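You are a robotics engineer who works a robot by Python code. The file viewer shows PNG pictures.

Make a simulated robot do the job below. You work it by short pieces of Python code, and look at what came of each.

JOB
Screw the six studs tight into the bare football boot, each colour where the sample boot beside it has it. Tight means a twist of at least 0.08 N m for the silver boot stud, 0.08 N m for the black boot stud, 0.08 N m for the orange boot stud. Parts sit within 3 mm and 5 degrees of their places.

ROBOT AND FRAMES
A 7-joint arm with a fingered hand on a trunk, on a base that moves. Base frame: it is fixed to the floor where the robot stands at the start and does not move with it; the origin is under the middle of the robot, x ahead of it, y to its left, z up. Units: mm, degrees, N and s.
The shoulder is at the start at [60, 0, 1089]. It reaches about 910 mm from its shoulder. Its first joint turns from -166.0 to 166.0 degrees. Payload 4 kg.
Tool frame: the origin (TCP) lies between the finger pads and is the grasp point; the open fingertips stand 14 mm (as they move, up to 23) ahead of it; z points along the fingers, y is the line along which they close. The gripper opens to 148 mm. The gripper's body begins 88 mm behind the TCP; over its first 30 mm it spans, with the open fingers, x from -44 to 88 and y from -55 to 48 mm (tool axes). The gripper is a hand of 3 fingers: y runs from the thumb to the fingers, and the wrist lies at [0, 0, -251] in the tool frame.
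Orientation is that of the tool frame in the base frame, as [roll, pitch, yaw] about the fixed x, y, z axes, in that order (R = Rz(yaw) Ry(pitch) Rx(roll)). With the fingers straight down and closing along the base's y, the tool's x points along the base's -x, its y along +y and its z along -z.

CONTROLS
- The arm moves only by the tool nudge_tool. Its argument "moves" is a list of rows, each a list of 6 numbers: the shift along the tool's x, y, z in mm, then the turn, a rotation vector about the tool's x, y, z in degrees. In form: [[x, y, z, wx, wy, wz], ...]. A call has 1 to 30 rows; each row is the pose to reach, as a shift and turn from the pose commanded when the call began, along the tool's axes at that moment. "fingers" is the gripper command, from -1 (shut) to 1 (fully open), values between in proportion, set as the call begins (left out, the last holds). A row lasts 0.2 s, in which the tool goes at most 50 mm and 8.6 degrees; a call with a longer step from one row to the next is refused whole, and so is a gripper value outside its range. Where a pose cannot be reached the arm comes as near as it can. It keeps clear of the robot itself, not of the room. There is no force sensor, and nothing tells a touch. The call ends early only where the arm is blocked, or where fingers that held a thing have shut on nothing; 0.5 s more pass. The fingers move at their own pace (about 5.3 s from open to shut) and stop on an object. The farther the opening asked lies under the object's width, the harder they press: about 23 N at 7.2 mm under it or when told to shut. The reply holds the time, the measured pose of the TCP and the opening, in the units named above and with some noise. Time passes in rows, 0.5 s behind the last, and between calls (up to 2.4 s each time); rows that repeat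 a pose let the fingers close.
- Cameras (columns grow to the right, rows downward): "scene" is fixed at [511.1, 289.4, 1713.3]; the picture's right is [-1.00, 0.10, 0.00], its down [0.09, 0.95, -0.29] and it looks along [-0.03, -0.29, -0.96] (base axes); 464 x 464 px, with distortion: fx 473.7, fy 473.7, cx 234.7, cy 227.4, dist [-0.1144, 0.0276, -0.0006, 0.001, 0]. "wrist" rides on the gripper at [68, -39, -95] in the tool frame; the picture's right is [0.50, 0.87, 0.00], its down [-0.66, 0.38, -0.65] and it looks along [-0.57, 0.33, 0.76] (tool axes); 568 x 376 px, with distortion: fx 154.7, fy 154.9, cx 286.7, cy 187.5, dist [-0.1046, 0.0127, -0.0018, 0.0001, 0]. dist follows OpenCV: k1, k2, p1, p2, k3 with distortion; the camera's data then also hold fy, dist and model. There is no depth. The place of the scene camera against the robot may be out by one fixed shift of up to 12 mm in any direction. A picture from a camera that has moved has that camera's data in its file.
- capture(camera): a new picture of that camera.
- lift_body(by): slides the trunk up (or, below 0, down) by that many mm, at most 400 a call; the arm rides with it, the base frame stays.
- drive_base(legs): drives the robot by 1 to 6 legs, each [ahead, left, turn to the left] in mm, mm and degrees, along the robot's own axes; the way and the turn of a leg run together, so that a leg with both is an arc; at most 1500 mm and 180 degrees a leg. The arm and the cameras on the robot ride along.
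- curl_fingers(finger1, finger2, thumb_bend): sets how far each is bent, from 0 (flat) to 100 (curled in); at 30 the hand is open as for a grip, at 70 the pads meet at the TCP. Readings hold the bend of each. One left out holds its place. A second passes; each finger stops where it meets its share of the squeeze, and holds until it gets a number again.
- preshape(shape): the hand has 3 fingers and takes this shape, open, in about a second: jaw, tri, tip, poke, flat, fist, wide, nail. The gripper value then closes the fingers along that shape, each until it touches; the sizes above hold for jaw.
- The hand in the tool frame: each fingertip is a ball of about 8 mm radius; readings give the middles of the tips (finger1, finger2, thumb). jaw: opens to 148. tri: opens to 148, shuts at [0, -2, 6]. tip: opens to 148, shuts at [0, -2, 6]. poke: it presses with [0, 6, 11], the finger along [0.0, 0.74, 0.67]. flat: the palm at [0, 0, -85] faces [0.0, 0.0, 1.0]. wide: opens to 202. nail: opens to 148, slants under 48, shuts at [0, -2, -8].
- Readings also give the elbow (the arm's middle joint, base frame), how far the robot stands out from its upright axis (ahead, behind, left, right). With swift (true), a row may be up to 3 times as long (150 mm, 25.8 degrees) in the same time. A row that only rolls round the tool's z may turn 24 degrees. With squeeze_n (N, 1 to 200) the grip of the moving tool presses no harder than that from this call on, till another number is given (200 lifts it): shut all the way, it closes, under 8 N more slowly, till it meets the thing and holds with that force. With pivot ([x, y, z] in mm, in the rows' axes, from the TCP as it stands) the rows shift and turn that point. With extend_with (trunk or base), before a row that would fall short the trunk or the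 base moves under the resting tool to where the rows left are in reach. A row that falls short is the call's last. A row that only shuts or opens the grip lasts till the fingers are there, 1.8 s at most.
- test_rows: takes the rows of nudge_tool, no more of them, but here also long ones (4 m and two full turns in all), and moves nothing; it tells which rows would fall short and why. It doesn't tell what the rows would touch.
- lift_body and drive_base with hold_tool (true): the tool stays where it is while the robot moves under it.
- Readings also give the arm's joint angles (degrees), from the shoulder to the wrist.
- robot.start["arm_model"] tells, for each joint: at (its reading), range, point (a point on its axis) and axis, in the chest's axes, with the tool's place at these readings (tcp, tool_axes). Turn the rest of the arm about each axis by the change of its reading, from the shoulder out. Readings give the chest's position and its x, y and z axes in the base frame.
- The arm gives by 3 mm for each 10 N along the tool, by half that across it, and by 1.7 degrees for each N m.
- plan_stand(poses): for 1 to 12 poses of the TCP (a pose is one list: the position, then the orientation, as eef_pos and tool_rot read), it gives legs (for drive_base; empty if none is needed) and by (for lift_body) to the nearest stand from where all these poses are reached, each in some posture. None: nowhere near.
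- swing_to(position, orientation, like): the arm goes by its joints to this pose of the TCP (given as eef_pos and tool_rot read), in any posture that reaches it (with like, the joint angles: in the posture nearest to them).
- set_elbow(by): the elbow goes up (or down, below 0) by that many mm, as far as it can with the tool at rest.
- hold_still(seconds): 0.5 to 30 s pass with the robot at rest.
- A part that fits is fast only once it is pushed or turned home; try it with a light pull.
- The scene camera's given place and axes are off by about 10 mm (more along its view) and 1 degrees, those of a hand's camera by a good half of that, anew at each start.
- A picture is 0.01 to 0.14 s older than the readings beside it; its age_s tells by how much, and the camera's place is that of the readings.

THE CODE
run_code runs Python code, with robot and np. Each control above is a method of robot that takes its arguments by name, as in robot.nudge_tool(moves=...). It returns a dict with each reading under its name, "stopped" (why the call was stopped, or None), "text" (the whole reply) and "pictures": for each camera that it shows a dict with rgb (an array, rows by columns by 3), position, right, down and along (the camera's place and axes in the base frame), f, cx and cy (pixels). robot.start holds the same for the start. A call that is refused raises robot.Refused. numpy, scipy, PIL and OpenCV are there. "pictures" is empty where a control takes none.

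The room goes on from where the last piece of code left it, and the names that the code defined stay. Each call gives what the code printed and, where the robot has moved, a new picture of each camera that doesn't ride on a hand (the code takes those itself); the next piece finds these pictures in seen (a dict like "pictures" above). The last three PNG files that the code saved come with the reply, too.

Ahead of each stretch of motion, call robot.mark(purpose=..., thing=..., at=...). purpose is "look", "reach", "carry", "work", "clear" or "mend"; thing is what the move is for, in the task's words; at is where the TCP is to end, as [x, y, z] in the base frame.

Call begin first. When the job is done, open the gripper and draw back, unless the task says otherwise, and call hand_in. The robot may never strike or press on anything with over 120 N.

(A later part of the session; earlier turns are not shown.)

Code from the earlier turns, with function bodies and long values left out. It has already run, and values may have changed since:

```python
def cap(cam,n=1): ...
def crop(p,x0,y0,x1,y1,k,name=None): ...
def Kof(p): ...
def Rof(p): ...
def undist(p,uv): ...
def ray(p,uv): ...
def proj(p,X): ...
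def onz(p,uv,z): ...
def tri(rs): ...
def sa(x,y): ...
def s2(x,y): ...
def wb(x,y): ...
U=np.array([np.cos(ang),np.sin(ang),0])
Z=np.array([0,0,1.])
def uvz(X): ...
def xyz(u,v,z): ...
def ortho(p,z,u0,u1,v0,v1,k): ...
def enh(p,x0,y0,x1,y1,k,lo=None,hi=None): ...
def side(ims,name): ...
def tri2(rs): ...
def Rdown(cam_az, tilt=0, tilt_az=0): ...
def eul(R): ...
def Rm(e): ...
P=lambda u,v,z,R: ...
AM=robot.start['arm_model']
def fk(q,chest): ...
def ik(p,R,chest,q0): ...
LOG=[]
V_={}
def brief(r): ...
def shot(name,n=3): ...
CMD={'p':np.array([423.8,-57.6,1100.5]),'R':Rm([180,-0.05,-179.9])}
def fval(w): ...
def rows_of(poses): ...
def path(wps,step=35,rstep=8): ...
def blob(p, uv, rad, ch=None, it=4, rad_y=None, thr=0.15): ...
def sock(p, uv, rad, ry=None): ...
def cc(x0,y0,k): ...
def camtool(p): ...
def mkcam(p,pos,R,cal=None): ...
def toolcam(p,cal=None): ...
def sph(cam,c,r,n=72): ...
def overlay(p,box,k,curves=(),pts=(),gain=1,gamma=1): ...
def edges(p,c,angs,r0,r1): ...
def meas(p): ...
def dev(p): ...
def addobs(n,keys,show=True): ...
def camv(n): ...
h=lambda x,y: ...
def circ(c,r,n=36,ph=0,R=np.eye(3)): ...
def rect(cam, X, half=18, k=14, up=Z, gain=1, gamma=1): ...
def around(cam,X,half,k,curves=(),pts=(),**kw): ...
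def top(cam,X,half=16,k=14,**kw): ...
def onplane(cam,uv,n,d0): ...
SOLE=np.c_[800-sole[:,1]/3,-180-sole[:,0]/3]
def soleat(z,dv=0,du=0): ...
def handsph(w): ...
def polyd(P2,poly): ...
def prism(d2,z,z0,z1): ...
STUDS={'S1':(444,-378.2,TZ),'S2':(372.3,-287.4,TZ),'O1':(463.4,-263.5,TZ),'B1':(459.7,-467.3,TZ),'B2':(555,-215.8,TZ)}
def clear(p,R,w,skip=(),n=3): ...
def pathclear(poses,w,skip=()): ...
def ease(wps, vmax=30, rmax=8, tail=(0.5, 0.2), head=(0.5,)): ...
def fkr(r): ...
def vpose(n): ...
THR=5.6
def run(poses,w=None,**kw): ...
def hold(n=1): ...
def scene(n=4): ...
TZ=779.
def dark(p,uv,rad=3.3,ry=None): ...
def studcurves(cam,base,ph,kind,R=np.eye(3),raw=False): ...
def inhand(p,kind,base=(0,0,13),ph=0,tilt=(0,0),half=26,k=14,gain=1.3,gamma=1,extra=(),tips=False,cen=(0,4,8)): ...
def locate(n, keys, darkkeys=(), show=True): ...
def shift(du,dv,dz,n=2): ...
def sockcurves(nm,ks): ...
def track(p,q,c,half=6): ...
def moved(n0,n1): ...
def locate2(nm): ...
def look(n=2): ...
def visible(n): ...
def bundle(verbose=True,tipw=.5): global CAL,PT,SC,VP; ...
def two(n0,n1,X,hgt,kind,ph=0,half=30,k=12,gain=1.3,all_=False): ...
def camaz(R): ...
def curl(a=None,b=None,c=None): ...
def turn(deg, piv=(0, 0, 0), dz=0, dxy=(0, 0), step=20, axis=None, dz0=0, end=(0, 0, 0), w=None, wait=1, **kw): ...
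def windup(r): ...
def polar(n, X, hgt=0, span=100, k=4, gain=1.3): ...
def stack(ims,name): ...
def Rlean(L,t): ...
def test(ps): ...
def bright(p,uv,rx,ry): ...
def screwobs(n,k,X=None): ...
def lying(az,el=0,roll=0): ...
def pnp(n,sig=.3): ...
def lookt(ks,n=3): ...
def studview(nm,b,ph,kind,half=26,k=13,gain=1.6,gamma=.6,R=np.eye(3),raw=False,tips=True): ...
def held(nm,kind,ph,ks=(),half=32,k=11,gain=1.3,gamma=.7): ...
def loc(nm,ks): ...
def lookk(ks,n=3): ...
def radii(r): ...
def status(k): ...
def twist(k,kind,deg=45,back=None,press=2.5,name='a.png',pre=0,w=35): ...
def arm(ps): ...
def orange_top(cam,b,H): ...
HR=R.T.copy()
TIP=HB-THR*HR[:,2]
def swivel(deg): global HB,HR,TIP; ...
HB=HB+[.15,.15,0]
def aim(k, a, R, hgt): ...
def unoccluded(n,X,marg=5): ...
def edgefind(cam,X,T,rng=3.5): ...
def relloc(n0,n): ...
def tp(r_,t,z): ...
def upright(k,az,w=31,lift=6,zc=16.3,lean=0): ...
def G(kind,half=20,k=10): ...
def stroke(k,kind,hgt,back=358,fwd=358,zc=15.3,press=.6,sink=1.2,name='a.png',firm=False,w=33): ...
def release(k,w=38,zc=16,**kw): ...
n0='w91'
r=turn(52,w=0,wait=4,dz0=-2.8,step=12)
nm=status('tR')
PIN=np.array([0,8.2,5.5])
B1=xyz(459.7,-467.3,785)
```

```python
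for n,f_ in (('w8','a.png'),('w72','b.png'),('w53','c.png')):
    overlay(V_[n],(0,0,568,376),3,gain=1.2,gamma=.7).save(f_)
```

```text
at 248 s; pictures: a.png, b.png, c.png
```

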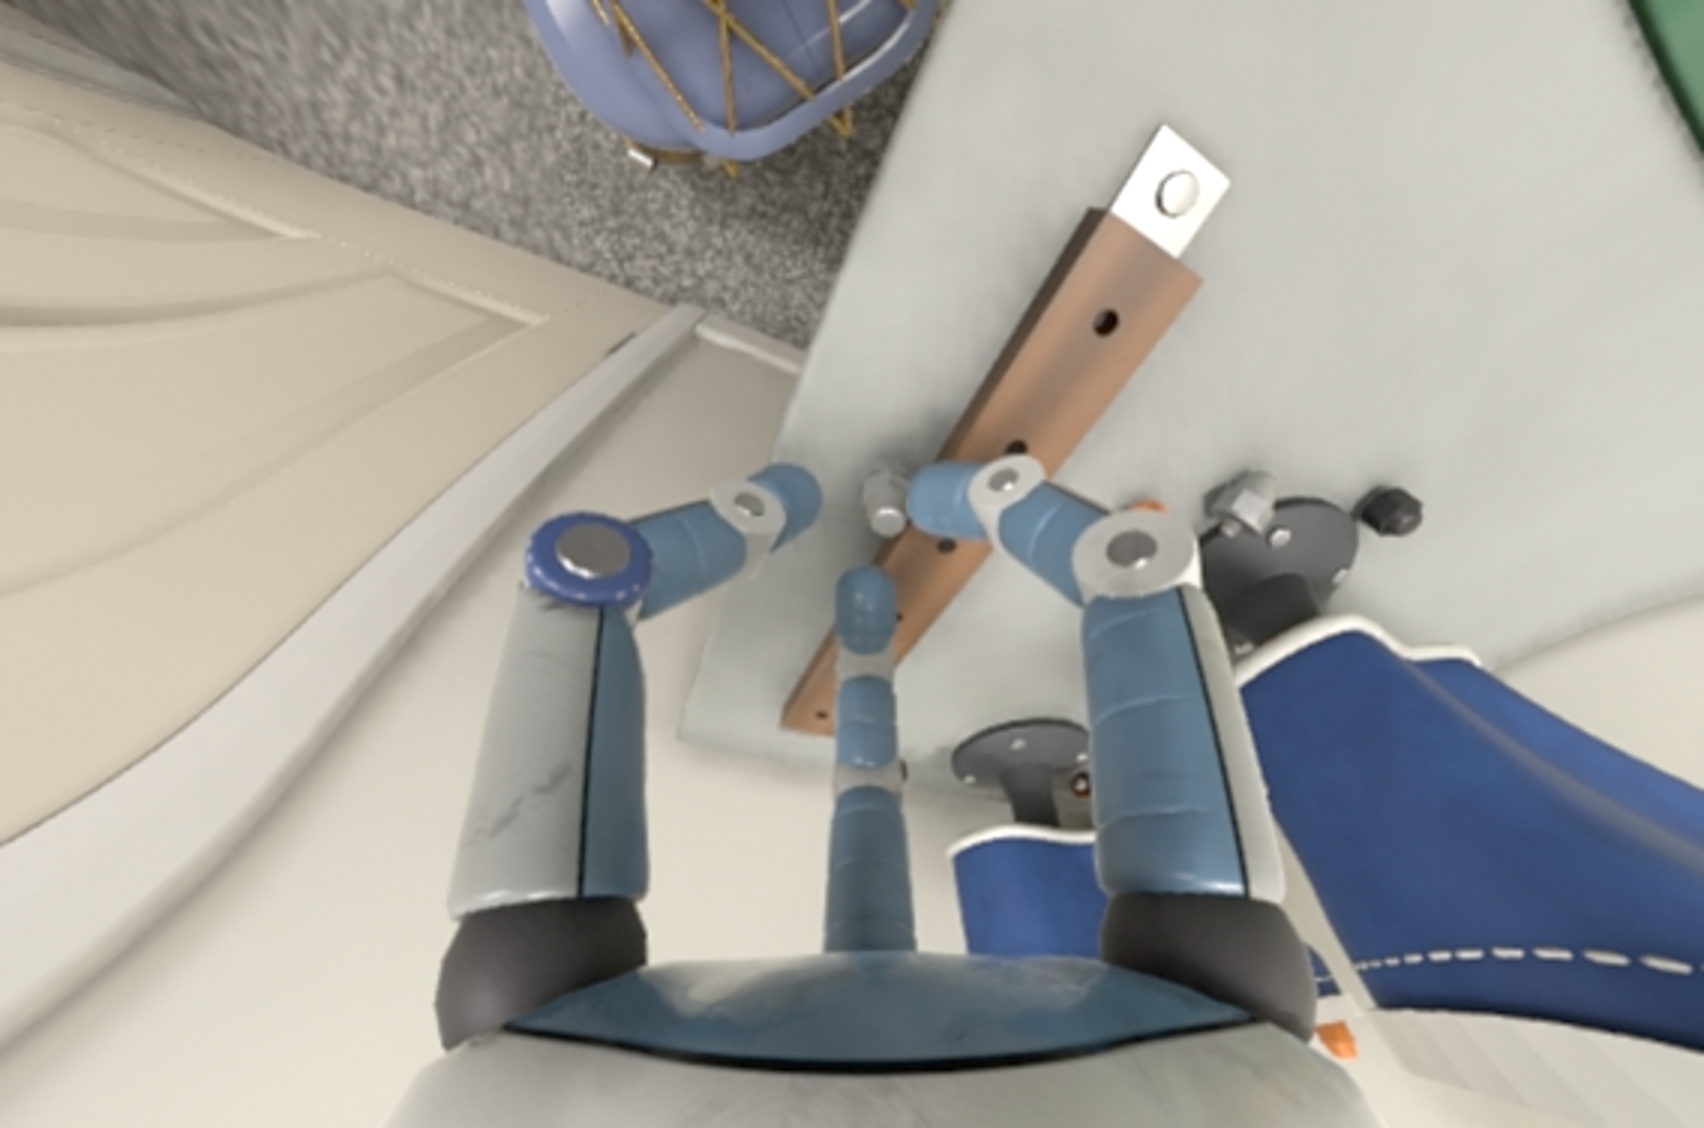

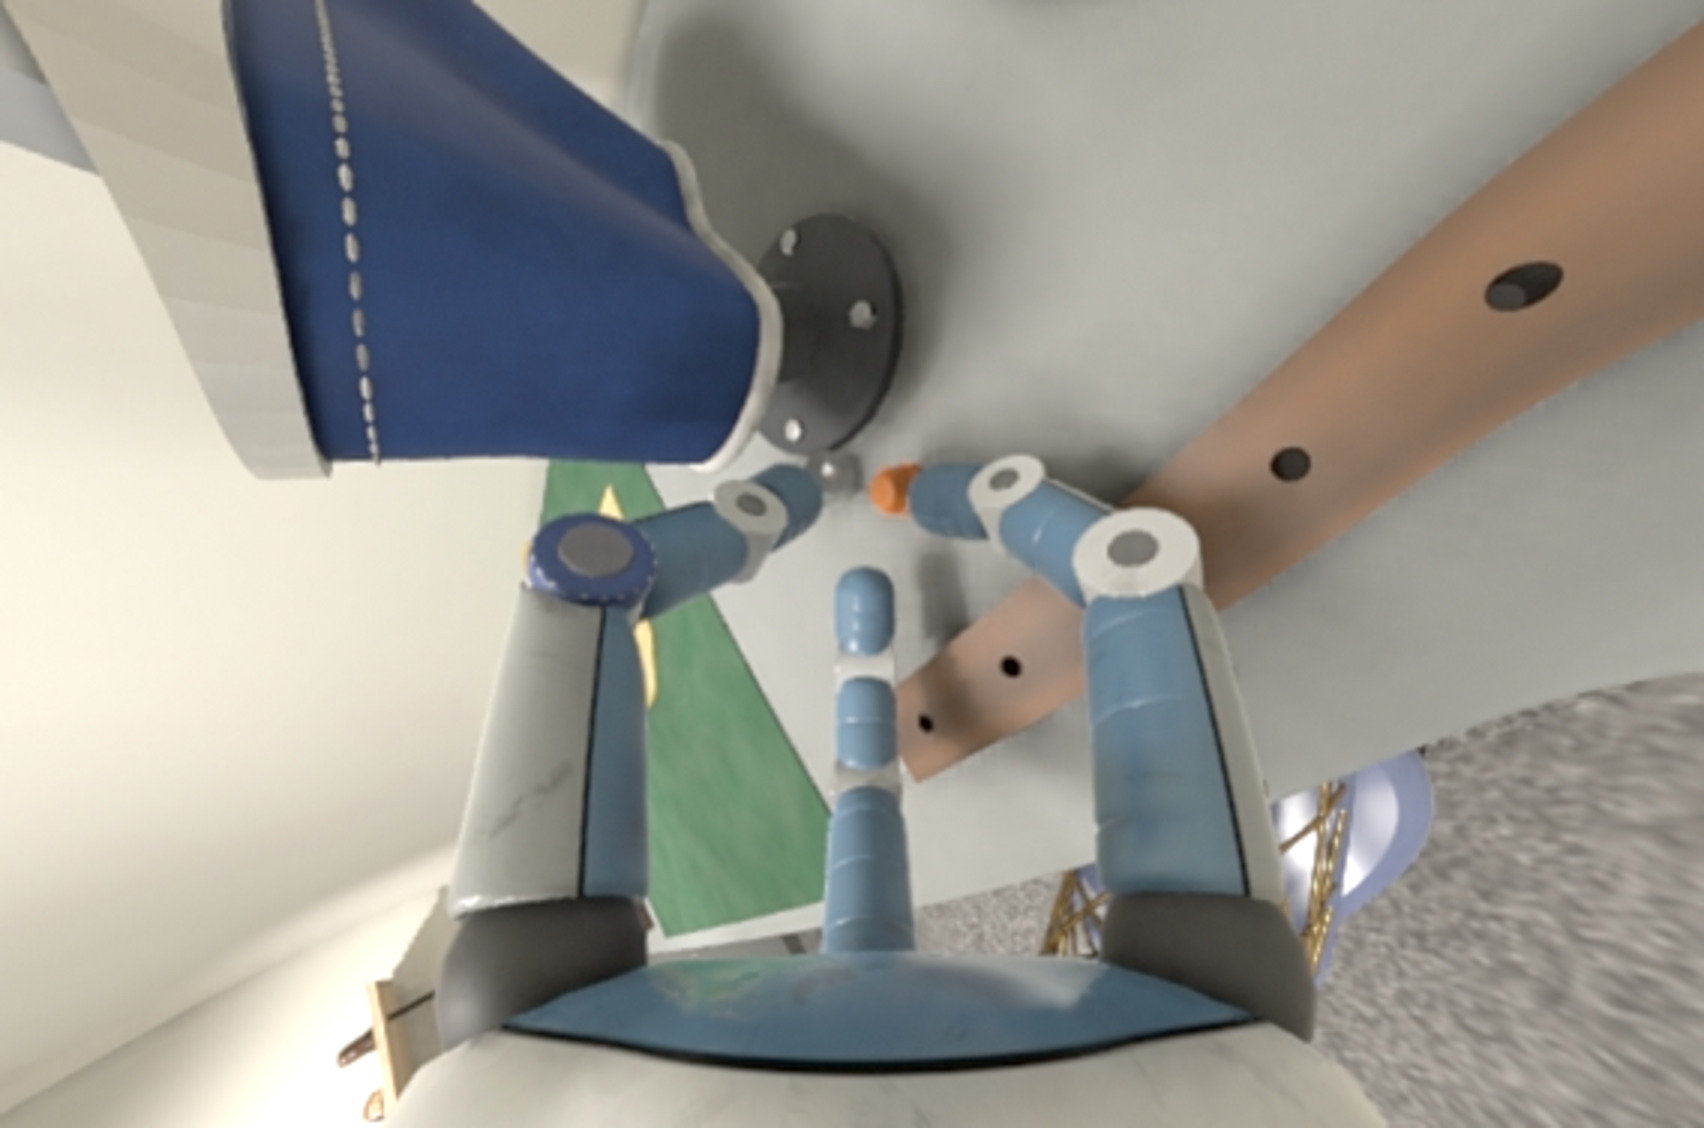

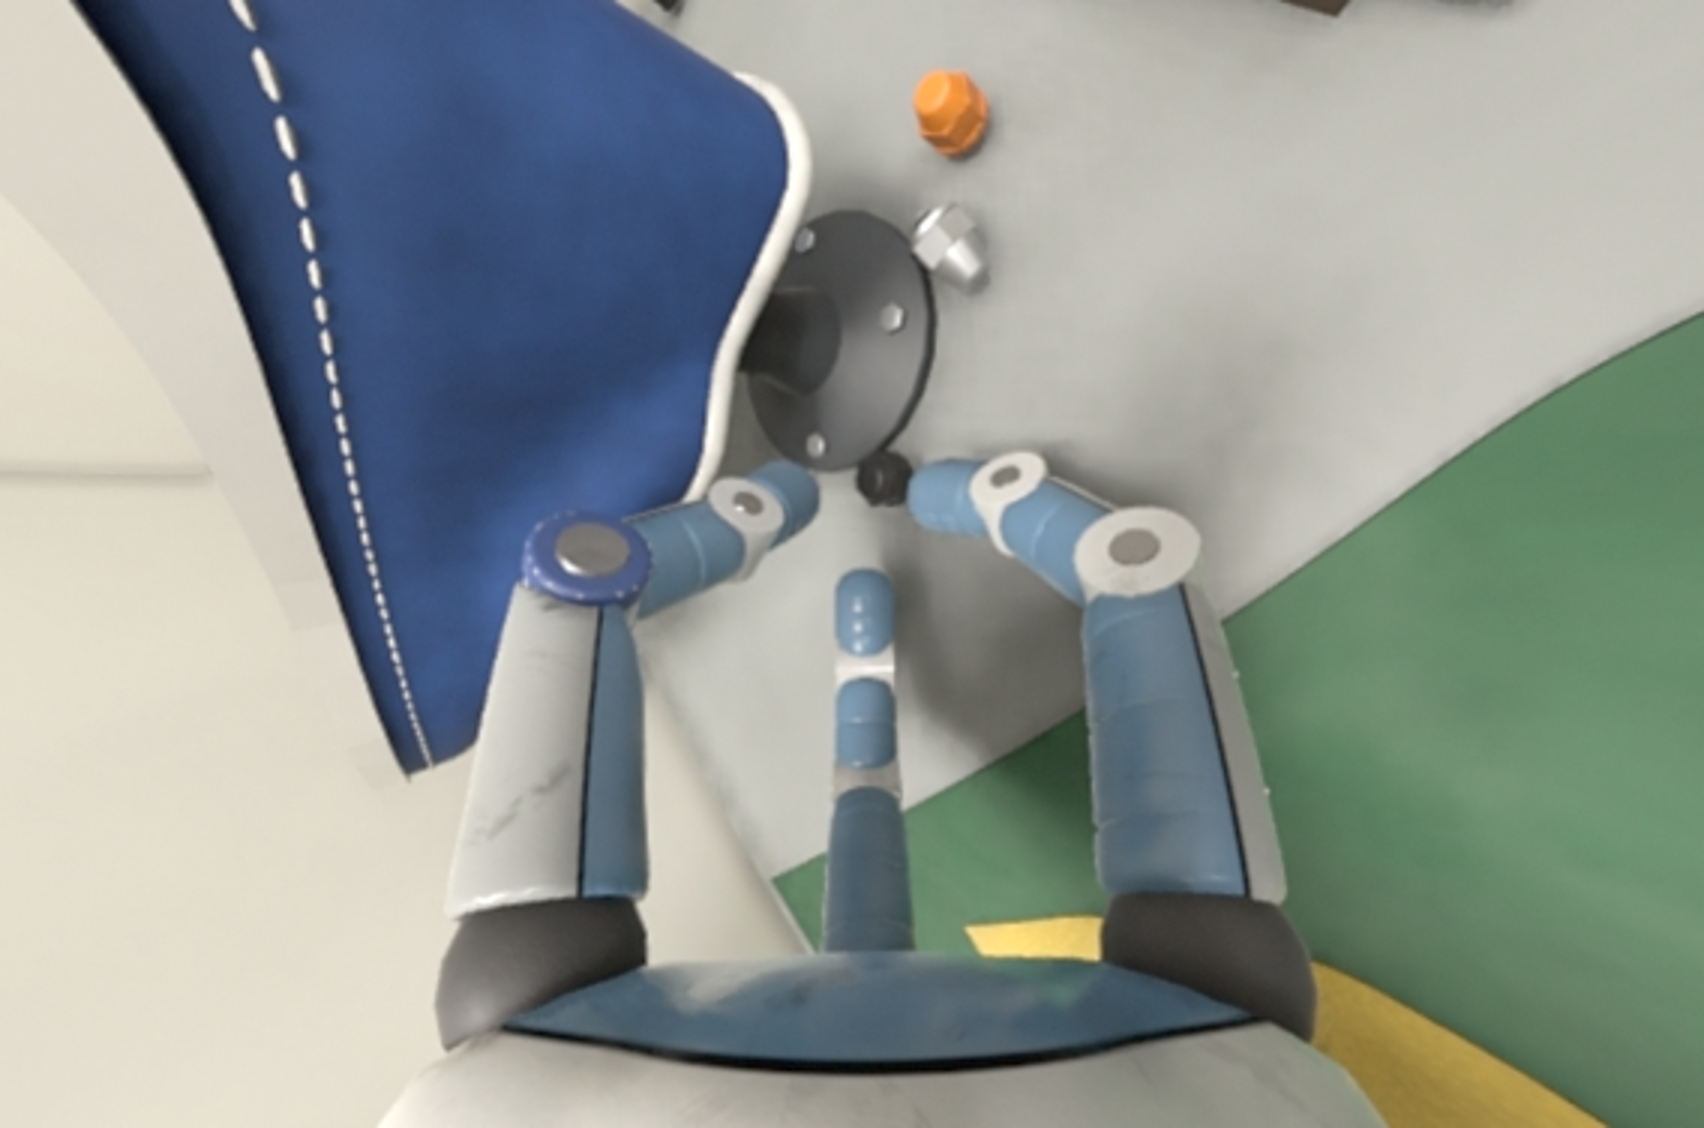

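```python
print(AM['range'])
for i in range(82,88): print(i,LOG[i]['joint angles'],uvz(LOG[i]['cmd'][0]).round(),round(camaz(LOG[i]['cmd'][1])))
Rg=Rlean(140,57);pg=B1+6*Z-Rg@PIN
pre=pg+xyz(-16,22,24)
p0=CMD['p'].copy()
wps=[(p0+32*Z,Rdown(46,3,180)),(xyz(600,-300,1000),Rdown(110,14,150)),(xyz(480,-330,995),Rdown(175,30,145)),(xyz(425,-390,930),Rdown(225,46,140)),(pre,Rg)]
ps=ease(wps,rmax=8.5)
print(len(ps),pathclear(ps,41))
arm(ps)
```

```text
[[-164.0, 164.0], [-84.0, 118.0], [-147.0, 147.0], [2.0, 147.0], [-164.0, 164.0], [-115.0, 115.0], [-172.0, 172.0]]
82 [-34.8, 49.8, -41.5, 73.5, 32.9, 68.5, -2.7] [ 640. -301.  946.] 76
83 [-12.0, 52.3, -35.9, 144.2, 121.6, 78.4, 8.0] [ 443. -264.  823.] 292
84 [-12.4, 55.8, -32.5, 140.7, 125.8, 77.5, 8.4] [ 462. -265.  801.] 292
85 [-12.4, 55.7, -32.5, 140.7, 125.7, 77.4, 8.4] [ 462. -265.  802.] 292
86 [-34.1, 39.9, -39.7, 107.9, 107.4, 47.3, 61.4] [ 694. -295.  963.] 292
87 [-34.1, 41.0, -40.2, 105.0, 100.6, 45.6, 68.0] [ 694. -300.  953.] 294
30 [(6.6, 'bare', 'f1 z6'), (9.9, 'Oa', 'f2 z6'), (14.0, 'sample', 'f2 z6'), (18.4, 'Ba', 'f1 z1')]
4 [-37.  44. -41.  76.  30.  64.   4.] 0.0 elbow [ 390.  -77. 1314.] wrist [ 631. -281. 1237.]
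9 [-36.  27. -34.  99.  21.  45. -38.] 0.0 elbow [ 316.  -75. 1377.] wrist [ 541. -268. 1242.]
14 [-30.  13. -28. 121.  11.  24. -77.] 0.0 elbow [ 239.  -80. 1412.] wrist [ 440. -254. 1225.]
19 [  23.    8.   17.  136.   26.    1. -143.] 0.0 elbow [ 186. -114. 1419.] wrist [ 351. -258. 1178.]
24 [  42.   25.   25.  144.  -10.  -32. -162.] 0.0 elbow [ 180. -214. 1381.] wrist [ 287. -278. 1081.]
29 [  12.   49.  -11.  134.  -22.  -62. -172.] 0.0 elbow [ 309. -266. 1283.] wrist [ 283. -310.  961.]
at 248 s; pictures: none, as the robot has not moved
```

```python
wps=[(p0+32*Z-6*U,Rdown(30,4,180)),(xyz(600,-300,1000),Rdown(-5,17,170)),(xyz(480,-330,995),Rdown(-45,34,160)),(xyz(422,-385,925),Rdown(-75,48,150)),(xyz(422,-425,850),Rdown(-94,55,142)),(pre,Rg)]
ps=ease(wps,vmax=36,rmax=8.5)
print(len(ps),pathclear(ps[1:],41))
arm(ps);test(ps)
```

```text
20 [(9.2, 'Oa', 'f0 z6'), (13.1, 'bare', 'f1 z6'), (13.6, 'Ba', 'f1 z6'), (14.0, 'sample', 'f2 z6')]
4 [-44.  38. -53.  92.  46.  57.  56.] 0.0 elbow [ 365.  -52. 1341.] wrist [ 559. -293. 1238.]
9 [-48.  18. -61. 125.  63.  34.  58.] 0.0 elbow [ 261.  -57. 1405.] wrist [ 388. -287. 1213.]
14 [-26.  32. -56. 144. 125.  54.  24.] 0.0 elbow [ 324. -117. 1364.] wrist [ 263. -292. 1096.]
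19 [-12.  58. -36. 134. 158.  70.  30.] 0.0 elbow [ 398. -198. 1244.] wrist [ 283. -310.  961.]
every row is in reach
fingertips at the last pose, as now bent (base frame): [[621.0, -98.0, 809.0], [622.0, -48.0, 810.0], [645.0, -74.0, 846.0]]
at 248 s; pictures: scene
```

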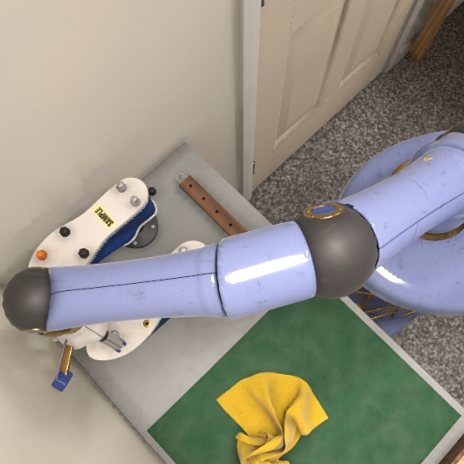

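```python
assert test(ps+[(pg,Rg)])
robot.mark(purpose='reach',thing='black boot stud',at=list(pg))
r=run(ps,w=27)
nm,p,a,R=lookt([])
cam=camv(nm)
overlay(p,(0,0,568,376),3,curves=studcurves(cam,B1,1,'B'),pts=proj(cam,[PT[k] for k in ('r1','r2','r3','r4','sFL','sFR','bFR','bFL')]),gain=1.2,gamma=.7).save('a.png')
```

```text
every row is in reach
fingertips at the last pose, as now bent (base frame): [[647.0, -105.0, 785.0], [648.0, -55.0, 786.0], [671.0, -81.0, 822.0]]
t 252.4 uvz [ 444.76 -446.12  825.4 ] rot [-123.0, -0.1, -91.4] w 26.7 q [-11.0, 57.0, -34.6, 133.5, 157.3, 69.7, 29.1] stop None
   meas-cmd [ 1.17 -0.92  0.53] fk-cmd [-0.63 -0.22  0.55] [-0.01  0.08  0.16] tips [[17.3, 10.2, 6.5], [-17.3, 11.2, 5.8], [-0.1, -21.9, 5.9]] chest [75.4, 47.9, 1089.9]
w94
at 252 s; pictures: scene, a.png
```

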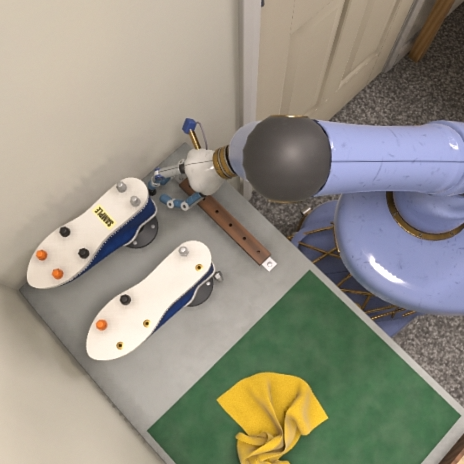

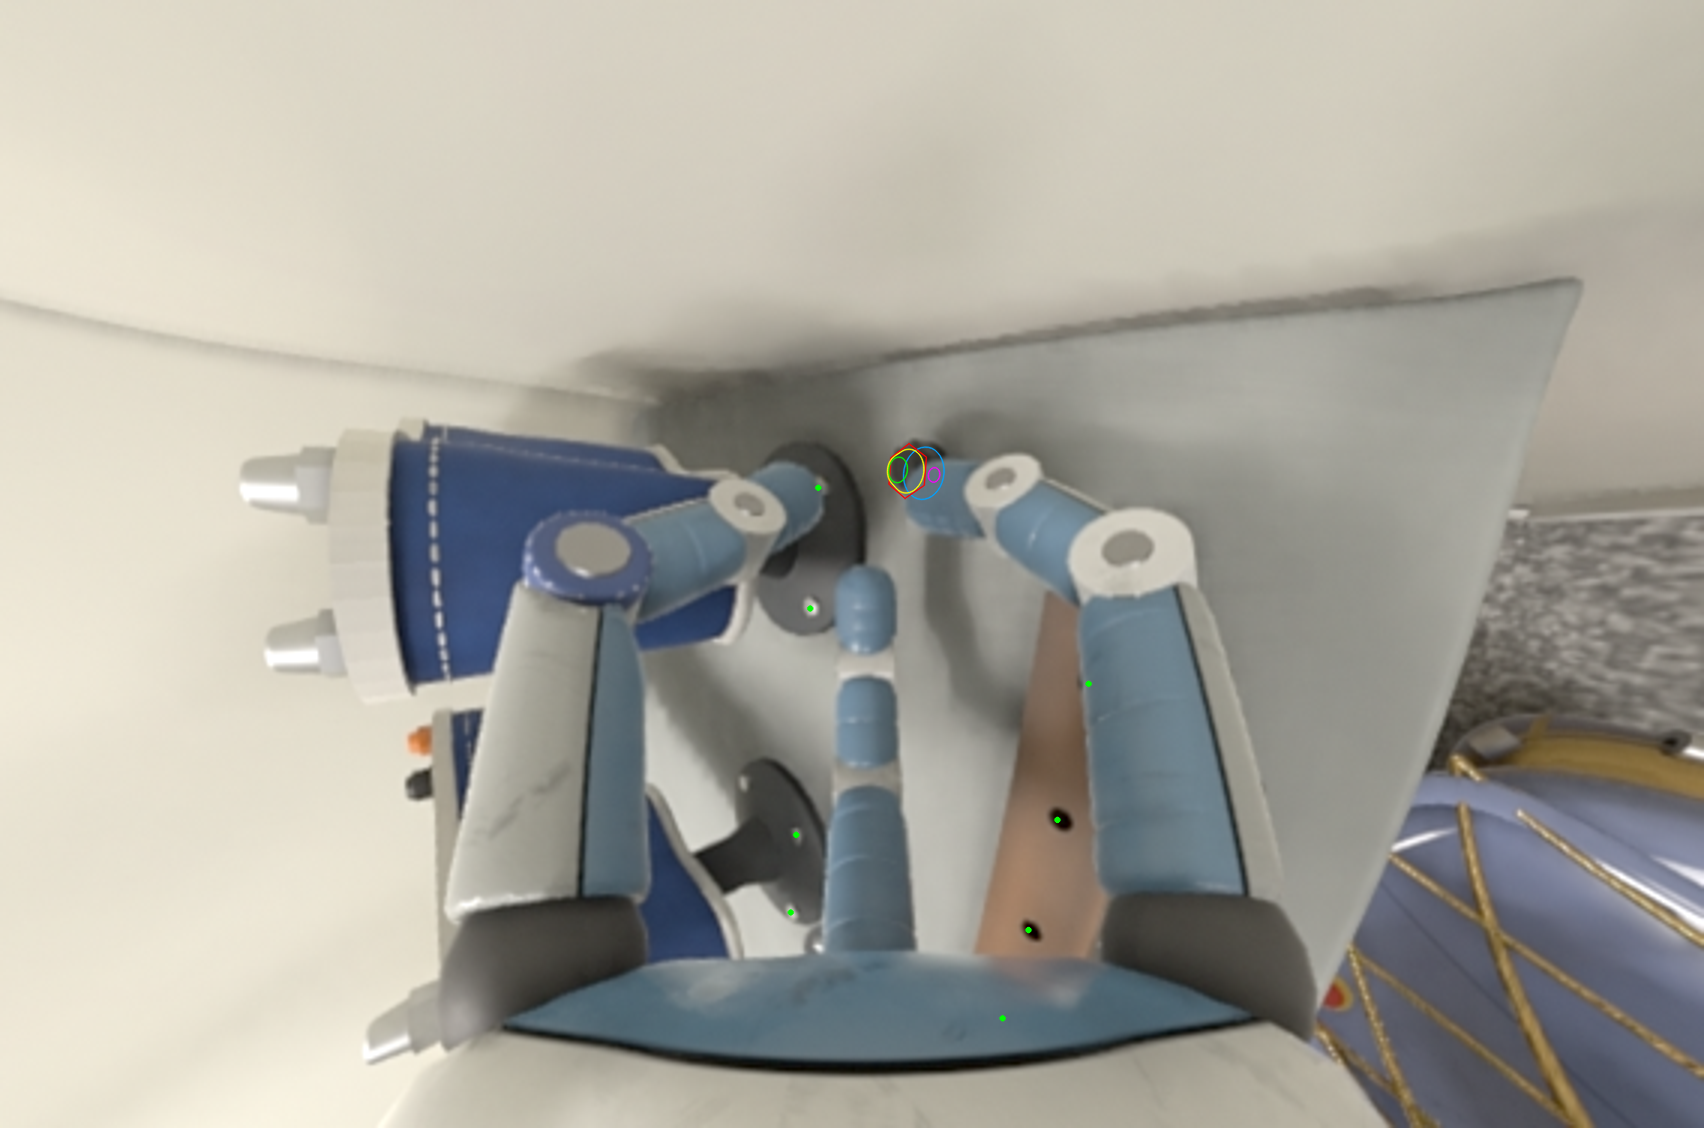

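```python
nm,p,a,R=lookt(['r2','r3','sFL','bFR','bFL'],5)
cam=camv(nm)
side(studview(nm,B1,1,'B',half=20,k=16,gain=1.8,gamma=.6),'b.png')
t3=lambda x,y:((x+.5)/3-.5,(y+.5)/3-.5)
for q in ((900,359),(1100,327),(1300,303),(760,383)): print(uvz(onz(cam,t3(*q),TZ)).round(1))
print(uvz(cam['position']),uvz(pg+Rg@np.array([72,-41,-104])))
s=scene();crop(s,130,100,250,220,8,'c.png')
```

```text
w95 pnp {'r2': 0.12, 'r3': 0.17, 'sFL': 0.18, 'bFR': 0.05, 'bFL': 0.19} pose-cmd [1.16 0.23 0.54]
[ 481.  -508.5  779. ]
[ 409.1 -507.6  779. ]
[ 365.4 -507.   779. ]
[ 579.1 -511.4  779. ]
[ 359.53 -458.95  908.26] [ 363.6  -480.65  891.9 ]
at 252 s; pictures: b.png, c.png
```

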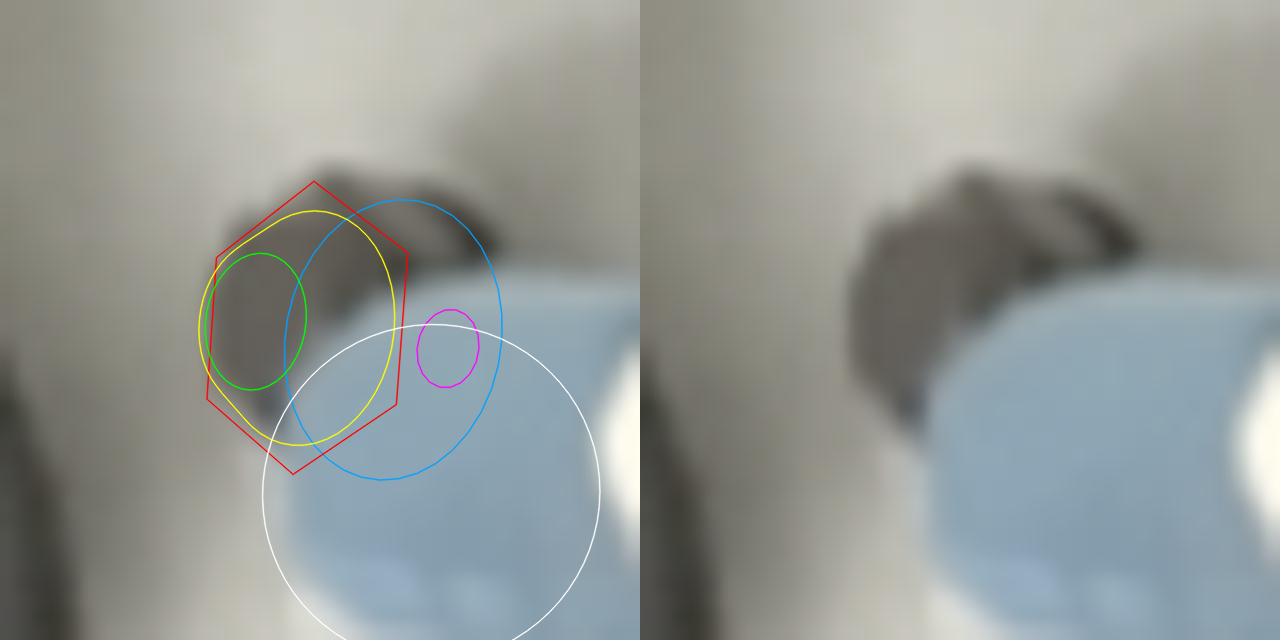

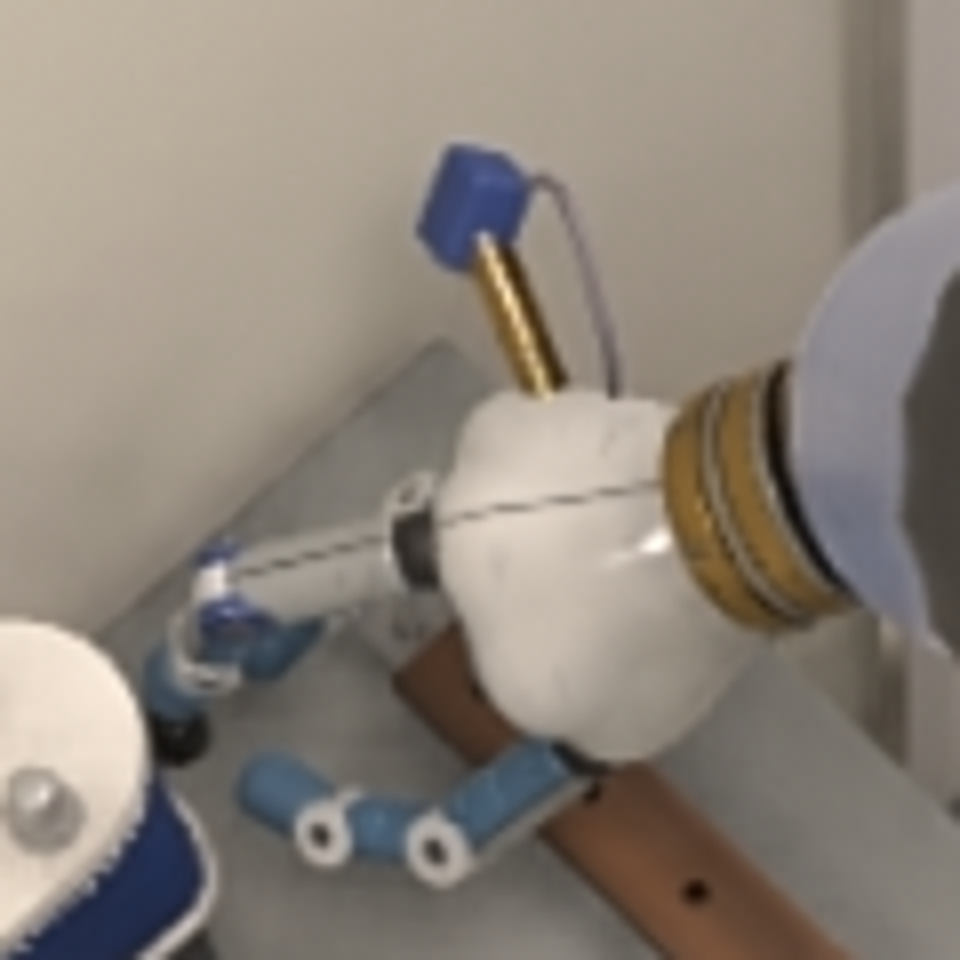

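```python
c=proj(cam,B1+8*Z)[0]+[.65,-1.1]
B1n=onz(cam,c,793)-8*Z;print(uvz(B1n))
side(studview(nm,B1n,1,'B',half=20,k=16,gain=1.8,gamma=.6,tips=False),'a.png')
print(R.T@(B1n+6*Z-a))
for n in ('w54','w55','w73','w74'):
    print(n,V_[n]['r']['fingertips'])
side([inhand(V_['w54'],'B',base=PIN+6*np.array([0,np.sin(np.radians(50)),np.cos(np.radians(50))]),tilt=(-50,0),ph=0,k=10,gamma=.6)[0],inhand(V_['w55'],'B',k=10,gamma=.6)[1]],'b.png')
```

```text
[ 458.99 -468.36  785.  ]
[ 8.85 14.7  40.5 ]
w54 [[19.0, 10.2, 5.6], [-19.6, 10.1, 5.8], [0.7, -21.7, 5.9]]
w55 [[15.1, 5.9, 5.0], [-14.1, 5.8, 6.3], [-0.1, -11.9, 4.9]]
w73 [[17.4, 10.9, 4.2], [-18.4, 9.5, 5.5], [-0.6, -20.3, 6.5]]
w74 [[13.8, 4.9, 5.2], [-14.4, 6.1, 4.3], [-0.4, -10.7, 4.1]]
at 252 s; pictures: a.png, b.png
```

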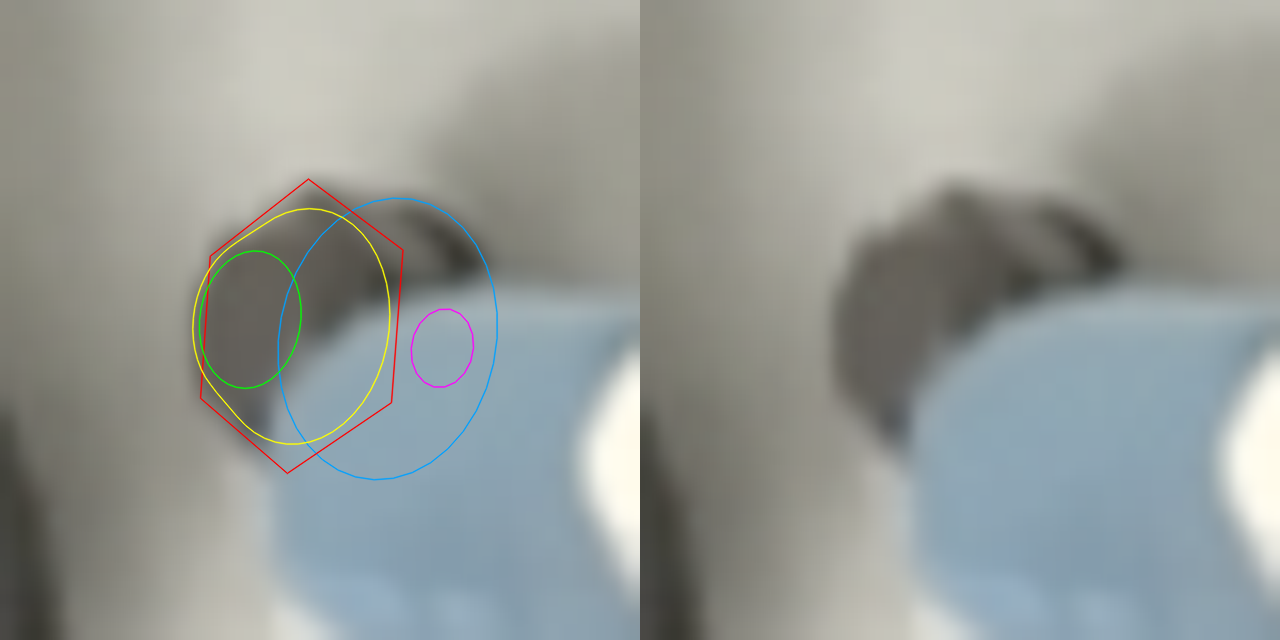

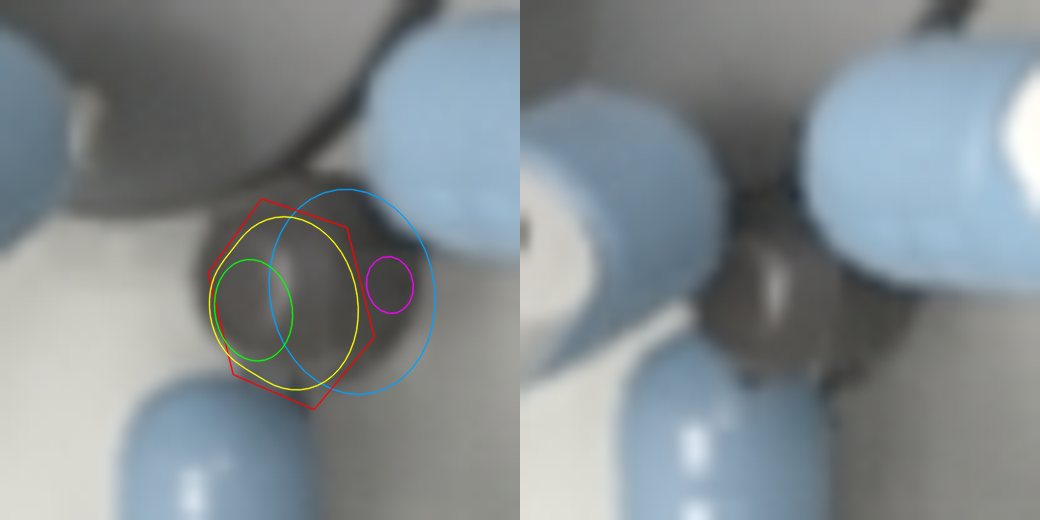

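```python
B1=B1n;STUDS['B1']=(*uvz(B1)[:2],779.)
Rg=Rlean(143,57);pg=B1+6*Z-Rg@PIN-xyz(.8,.2,.3)
ps=ease([(pg+Rg@np.array([0,-6,-20]),Rg,16),(pg,Rg,9)],tail=(.5,.25,.1))
print(len(ps),pathclear(ps,27));assert test(ps)
r=run(ps)
nm,p,a,R=lookt(['r2','sFL','bFR'],5)
print(R.T@(B1+6*Z-a),uvz(a+R@PIN-B1))
side(studview(nm,B1,1,'B',half=26,k=13,gain=1.8,gamma=.6),'a.png')
overlay(p,(0,0,568,376),2,pts=proj(camv(nm),[PT[k] for k in ('r1','r2','r3','sFL','sFR','bFR','bFL')]),gain=1.2,gamma=.7).save('b.png')
```

```text
7 [(0.8, 'B1', 'f1 z6'), (0.8, 'table', 'f0 z6'), (6.9, 'side wall', 'cam'), (16.1, 'sample', 'f2 z6')]
every row is in reach
fingertips at the last pose, as now bent (base frame): [[650.0, -100.0, 788.0], [649.0, -64.0, 788.0], [666.0, -82.0, 815.0]]
t 253.9 uvz [ 458.46 -467.8   801.2 ] rot [-123.1, -0.1, -88.6] w 26.7 q [-7.9, 61.8, -33.5, 125.9, 154.5, 69.3, 29.9] stop None
   meas-cmd [0.39 0.67 0.63] fk-cmd [-0.14  1.15  1.27] [-0.01  0.04  0.13] tips [[17.3, 10.2, 6.5], [-17.3, 11.2, 5.8], [-0.1, -21.9, 5.9]] chest [75.5, 47.9, 1089.9]
w96 pnp {'r2': 0.09, 'sFL': 0.29, 'bFR': 0.51} pose-cmd [0.15 1.05 0.78]
[0.27 8.03 6.63] [-0.66  0.85  6.48]
at 254 s; pictures: scene, a.png, b.png
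```

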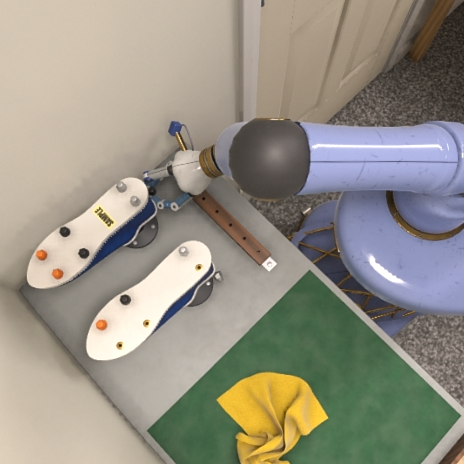

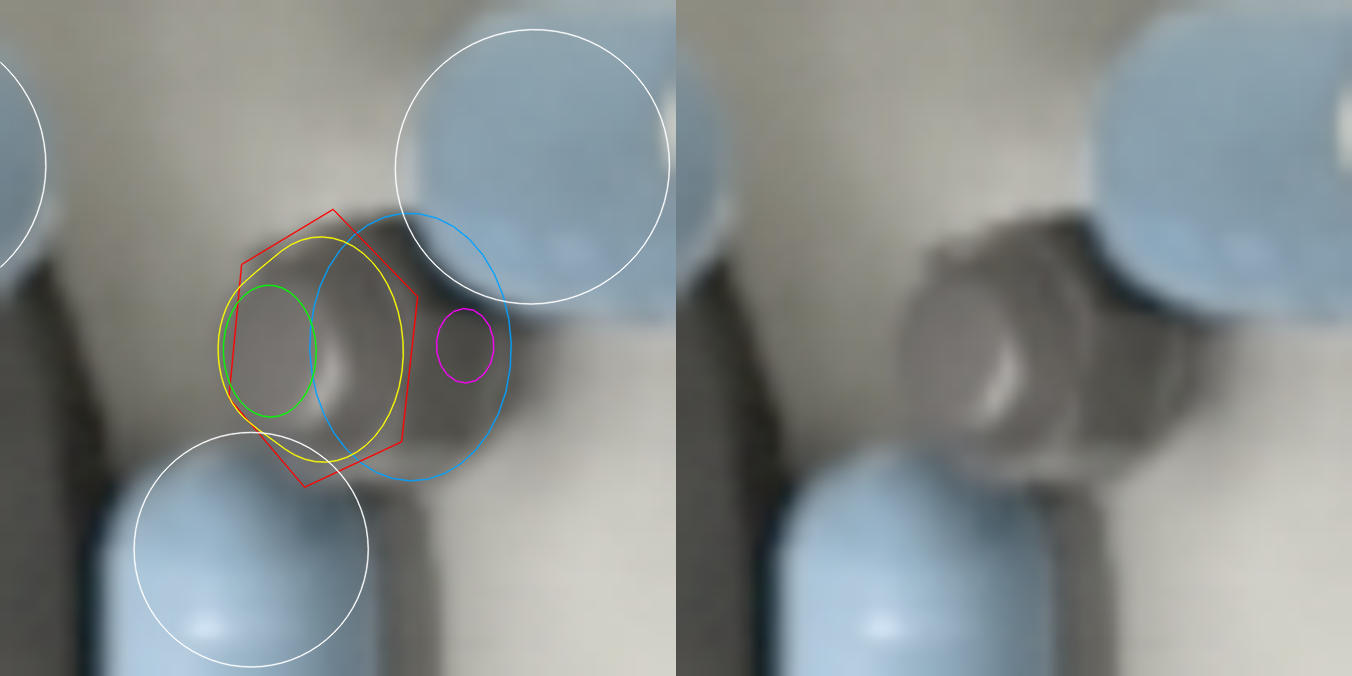

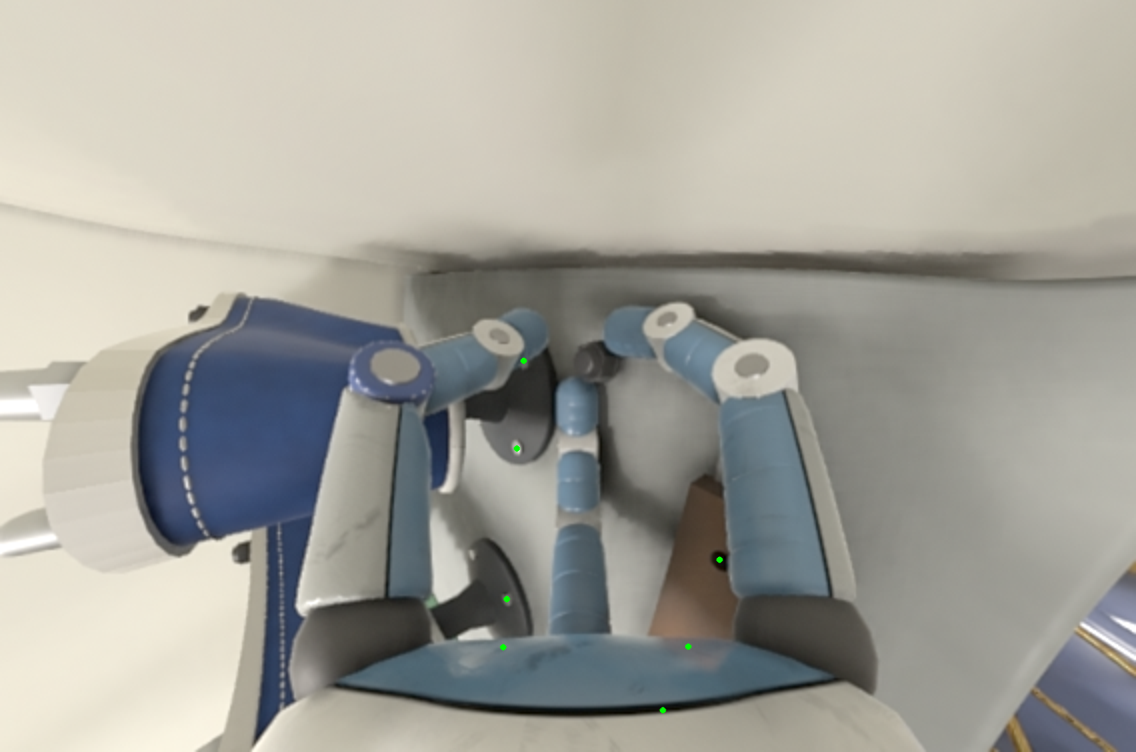

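```python
r=run(shift(1.3,-1.2,-.5,1))
nm,p,a,R=lookt(['r2','sFL','bFR'],5)
print(R.T@(B1+6*Z-a),uvz(a+R@PIN-B1));npre=nm
e=R.T@(B1+6*Z-a)-PIN
assert np.abs(e).max()<1.2
r=run(hold(4),w=13,squeeze_n=7)
nm,p,a,R=lookt(['r2','sFL','bFR'],5)
side(studview(npre,B1,1,'B',half=22,k=10,gain=1.8,gamma=.6,tips=False)+studview(nm,B1,1,'B',half=22,k=10,gain=1.8,gamma=.6,tips=False),'a.png')
```

```text
t 254.6 uvz [ 458.78 -468.69  800.3 ] rot [-123.1, -0.1, -88.6] w 26.9 q [-7.8, 61.9, -33.4, 125.7, 154.6, 69.2, 29.9] stop None
   meas-cmd [-0.59  0.98  0.23] fk-cmd [-1.23  1.5   1.21] [-0.02  0.01  0.04] tips [[17.3, 10.2, 6.5], [-18.1, 9.8, 6.3], [-0.1, -21.9, 5.9]] chest [75.4, 47.9, 1089.9]
w97 pnp {'r2': 0.21, 'sFL': 0.12, 'bFR': 1.08} pose-cmd [-1.66  1.51  0.89]
[-0.64  7.72  6.41] [-1.2   0.11  6.09]
t 255.9 uvz [ 459.02 -468.88  799.8 ] rot [-123.1, -0.1, -88.6] w 19.1 q [-7.8, 62.0, -33.4, 125.7, 154.6, 69.2, 29.9] stop None
   meas-cmd [-0.36  0.8  -0.27] fk-cmd [-1.59  1.73  0.28] [0.04 0.1  0.04] tips [[14.7, 5.6, 4.6], [-13.9, 6.0, 5.9], [0.0, -11.2, 3.1]] chest [75.5, 47.9, 1089.9]
w98 pnp {'r2': 2.12, 'sFL': 0.03, 'bFR': 1.0} pose-cmd [-1.7   0.83  0.29]
at 256 s; pictures: scene, a.png
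```

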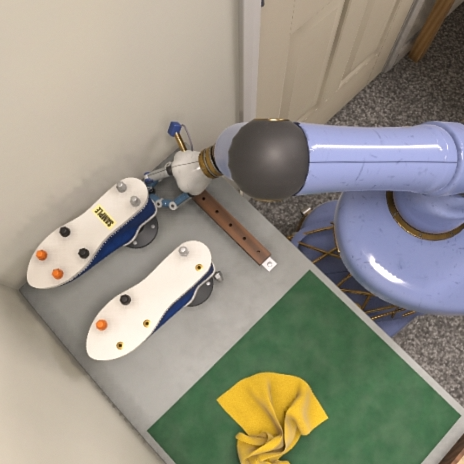

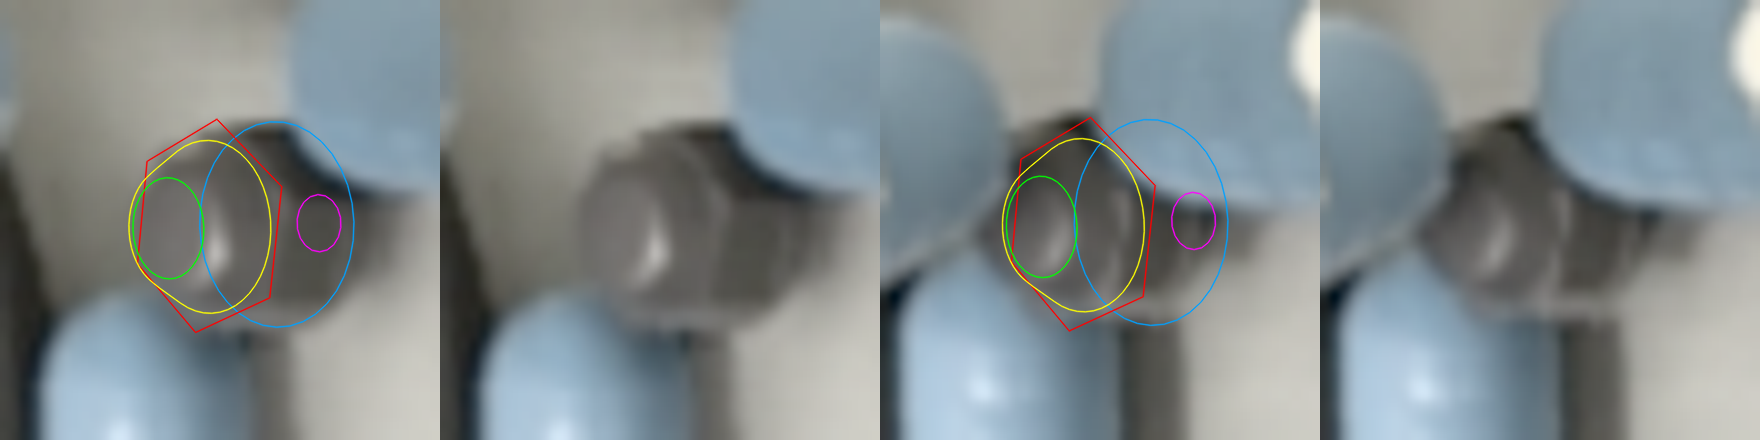

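```python
print('old',HB,HR[:,2],TIP)
a,R=VP['w98'];HR=R.T.copy();HB=R.T@(B1-a);print(HB,HB+6*HR[:,2])
tc=toolcam(V_['w98'])
c=proj(tc,HB+8.6*HR[:,2])[0]+[-2.1,-.9]
o,d=ray(tc,c);X=o+d*(0.0-o[0])/d[0];print(X);HB=X-8.6*HR[:,2];TIP=HB-THR*HR[:,2];print(HB,HB+6*HR[:,2])
nm,p,a,R=lookt(['sFL'],8)
side(held(nm,'B',-5,half=24,k=16,gain=2.2,gamma=.7),'b.png')
```

```text
old [-1.05 10.47  9.17] [-0.   -0.73 -0.69] [-1.03 14.54 13.03]
[-1.2  12.45  9.02] [-1.19  7.42  5.75]
[0.   2.52 2.55]
[-0.01  9.72  7.25] [-0.    4.7   3.97]
w99 pnp {'sFL': 0.08} pose-cmd [-0.82  1.07 -0.02]
at 256 s; pictures: b.png
```

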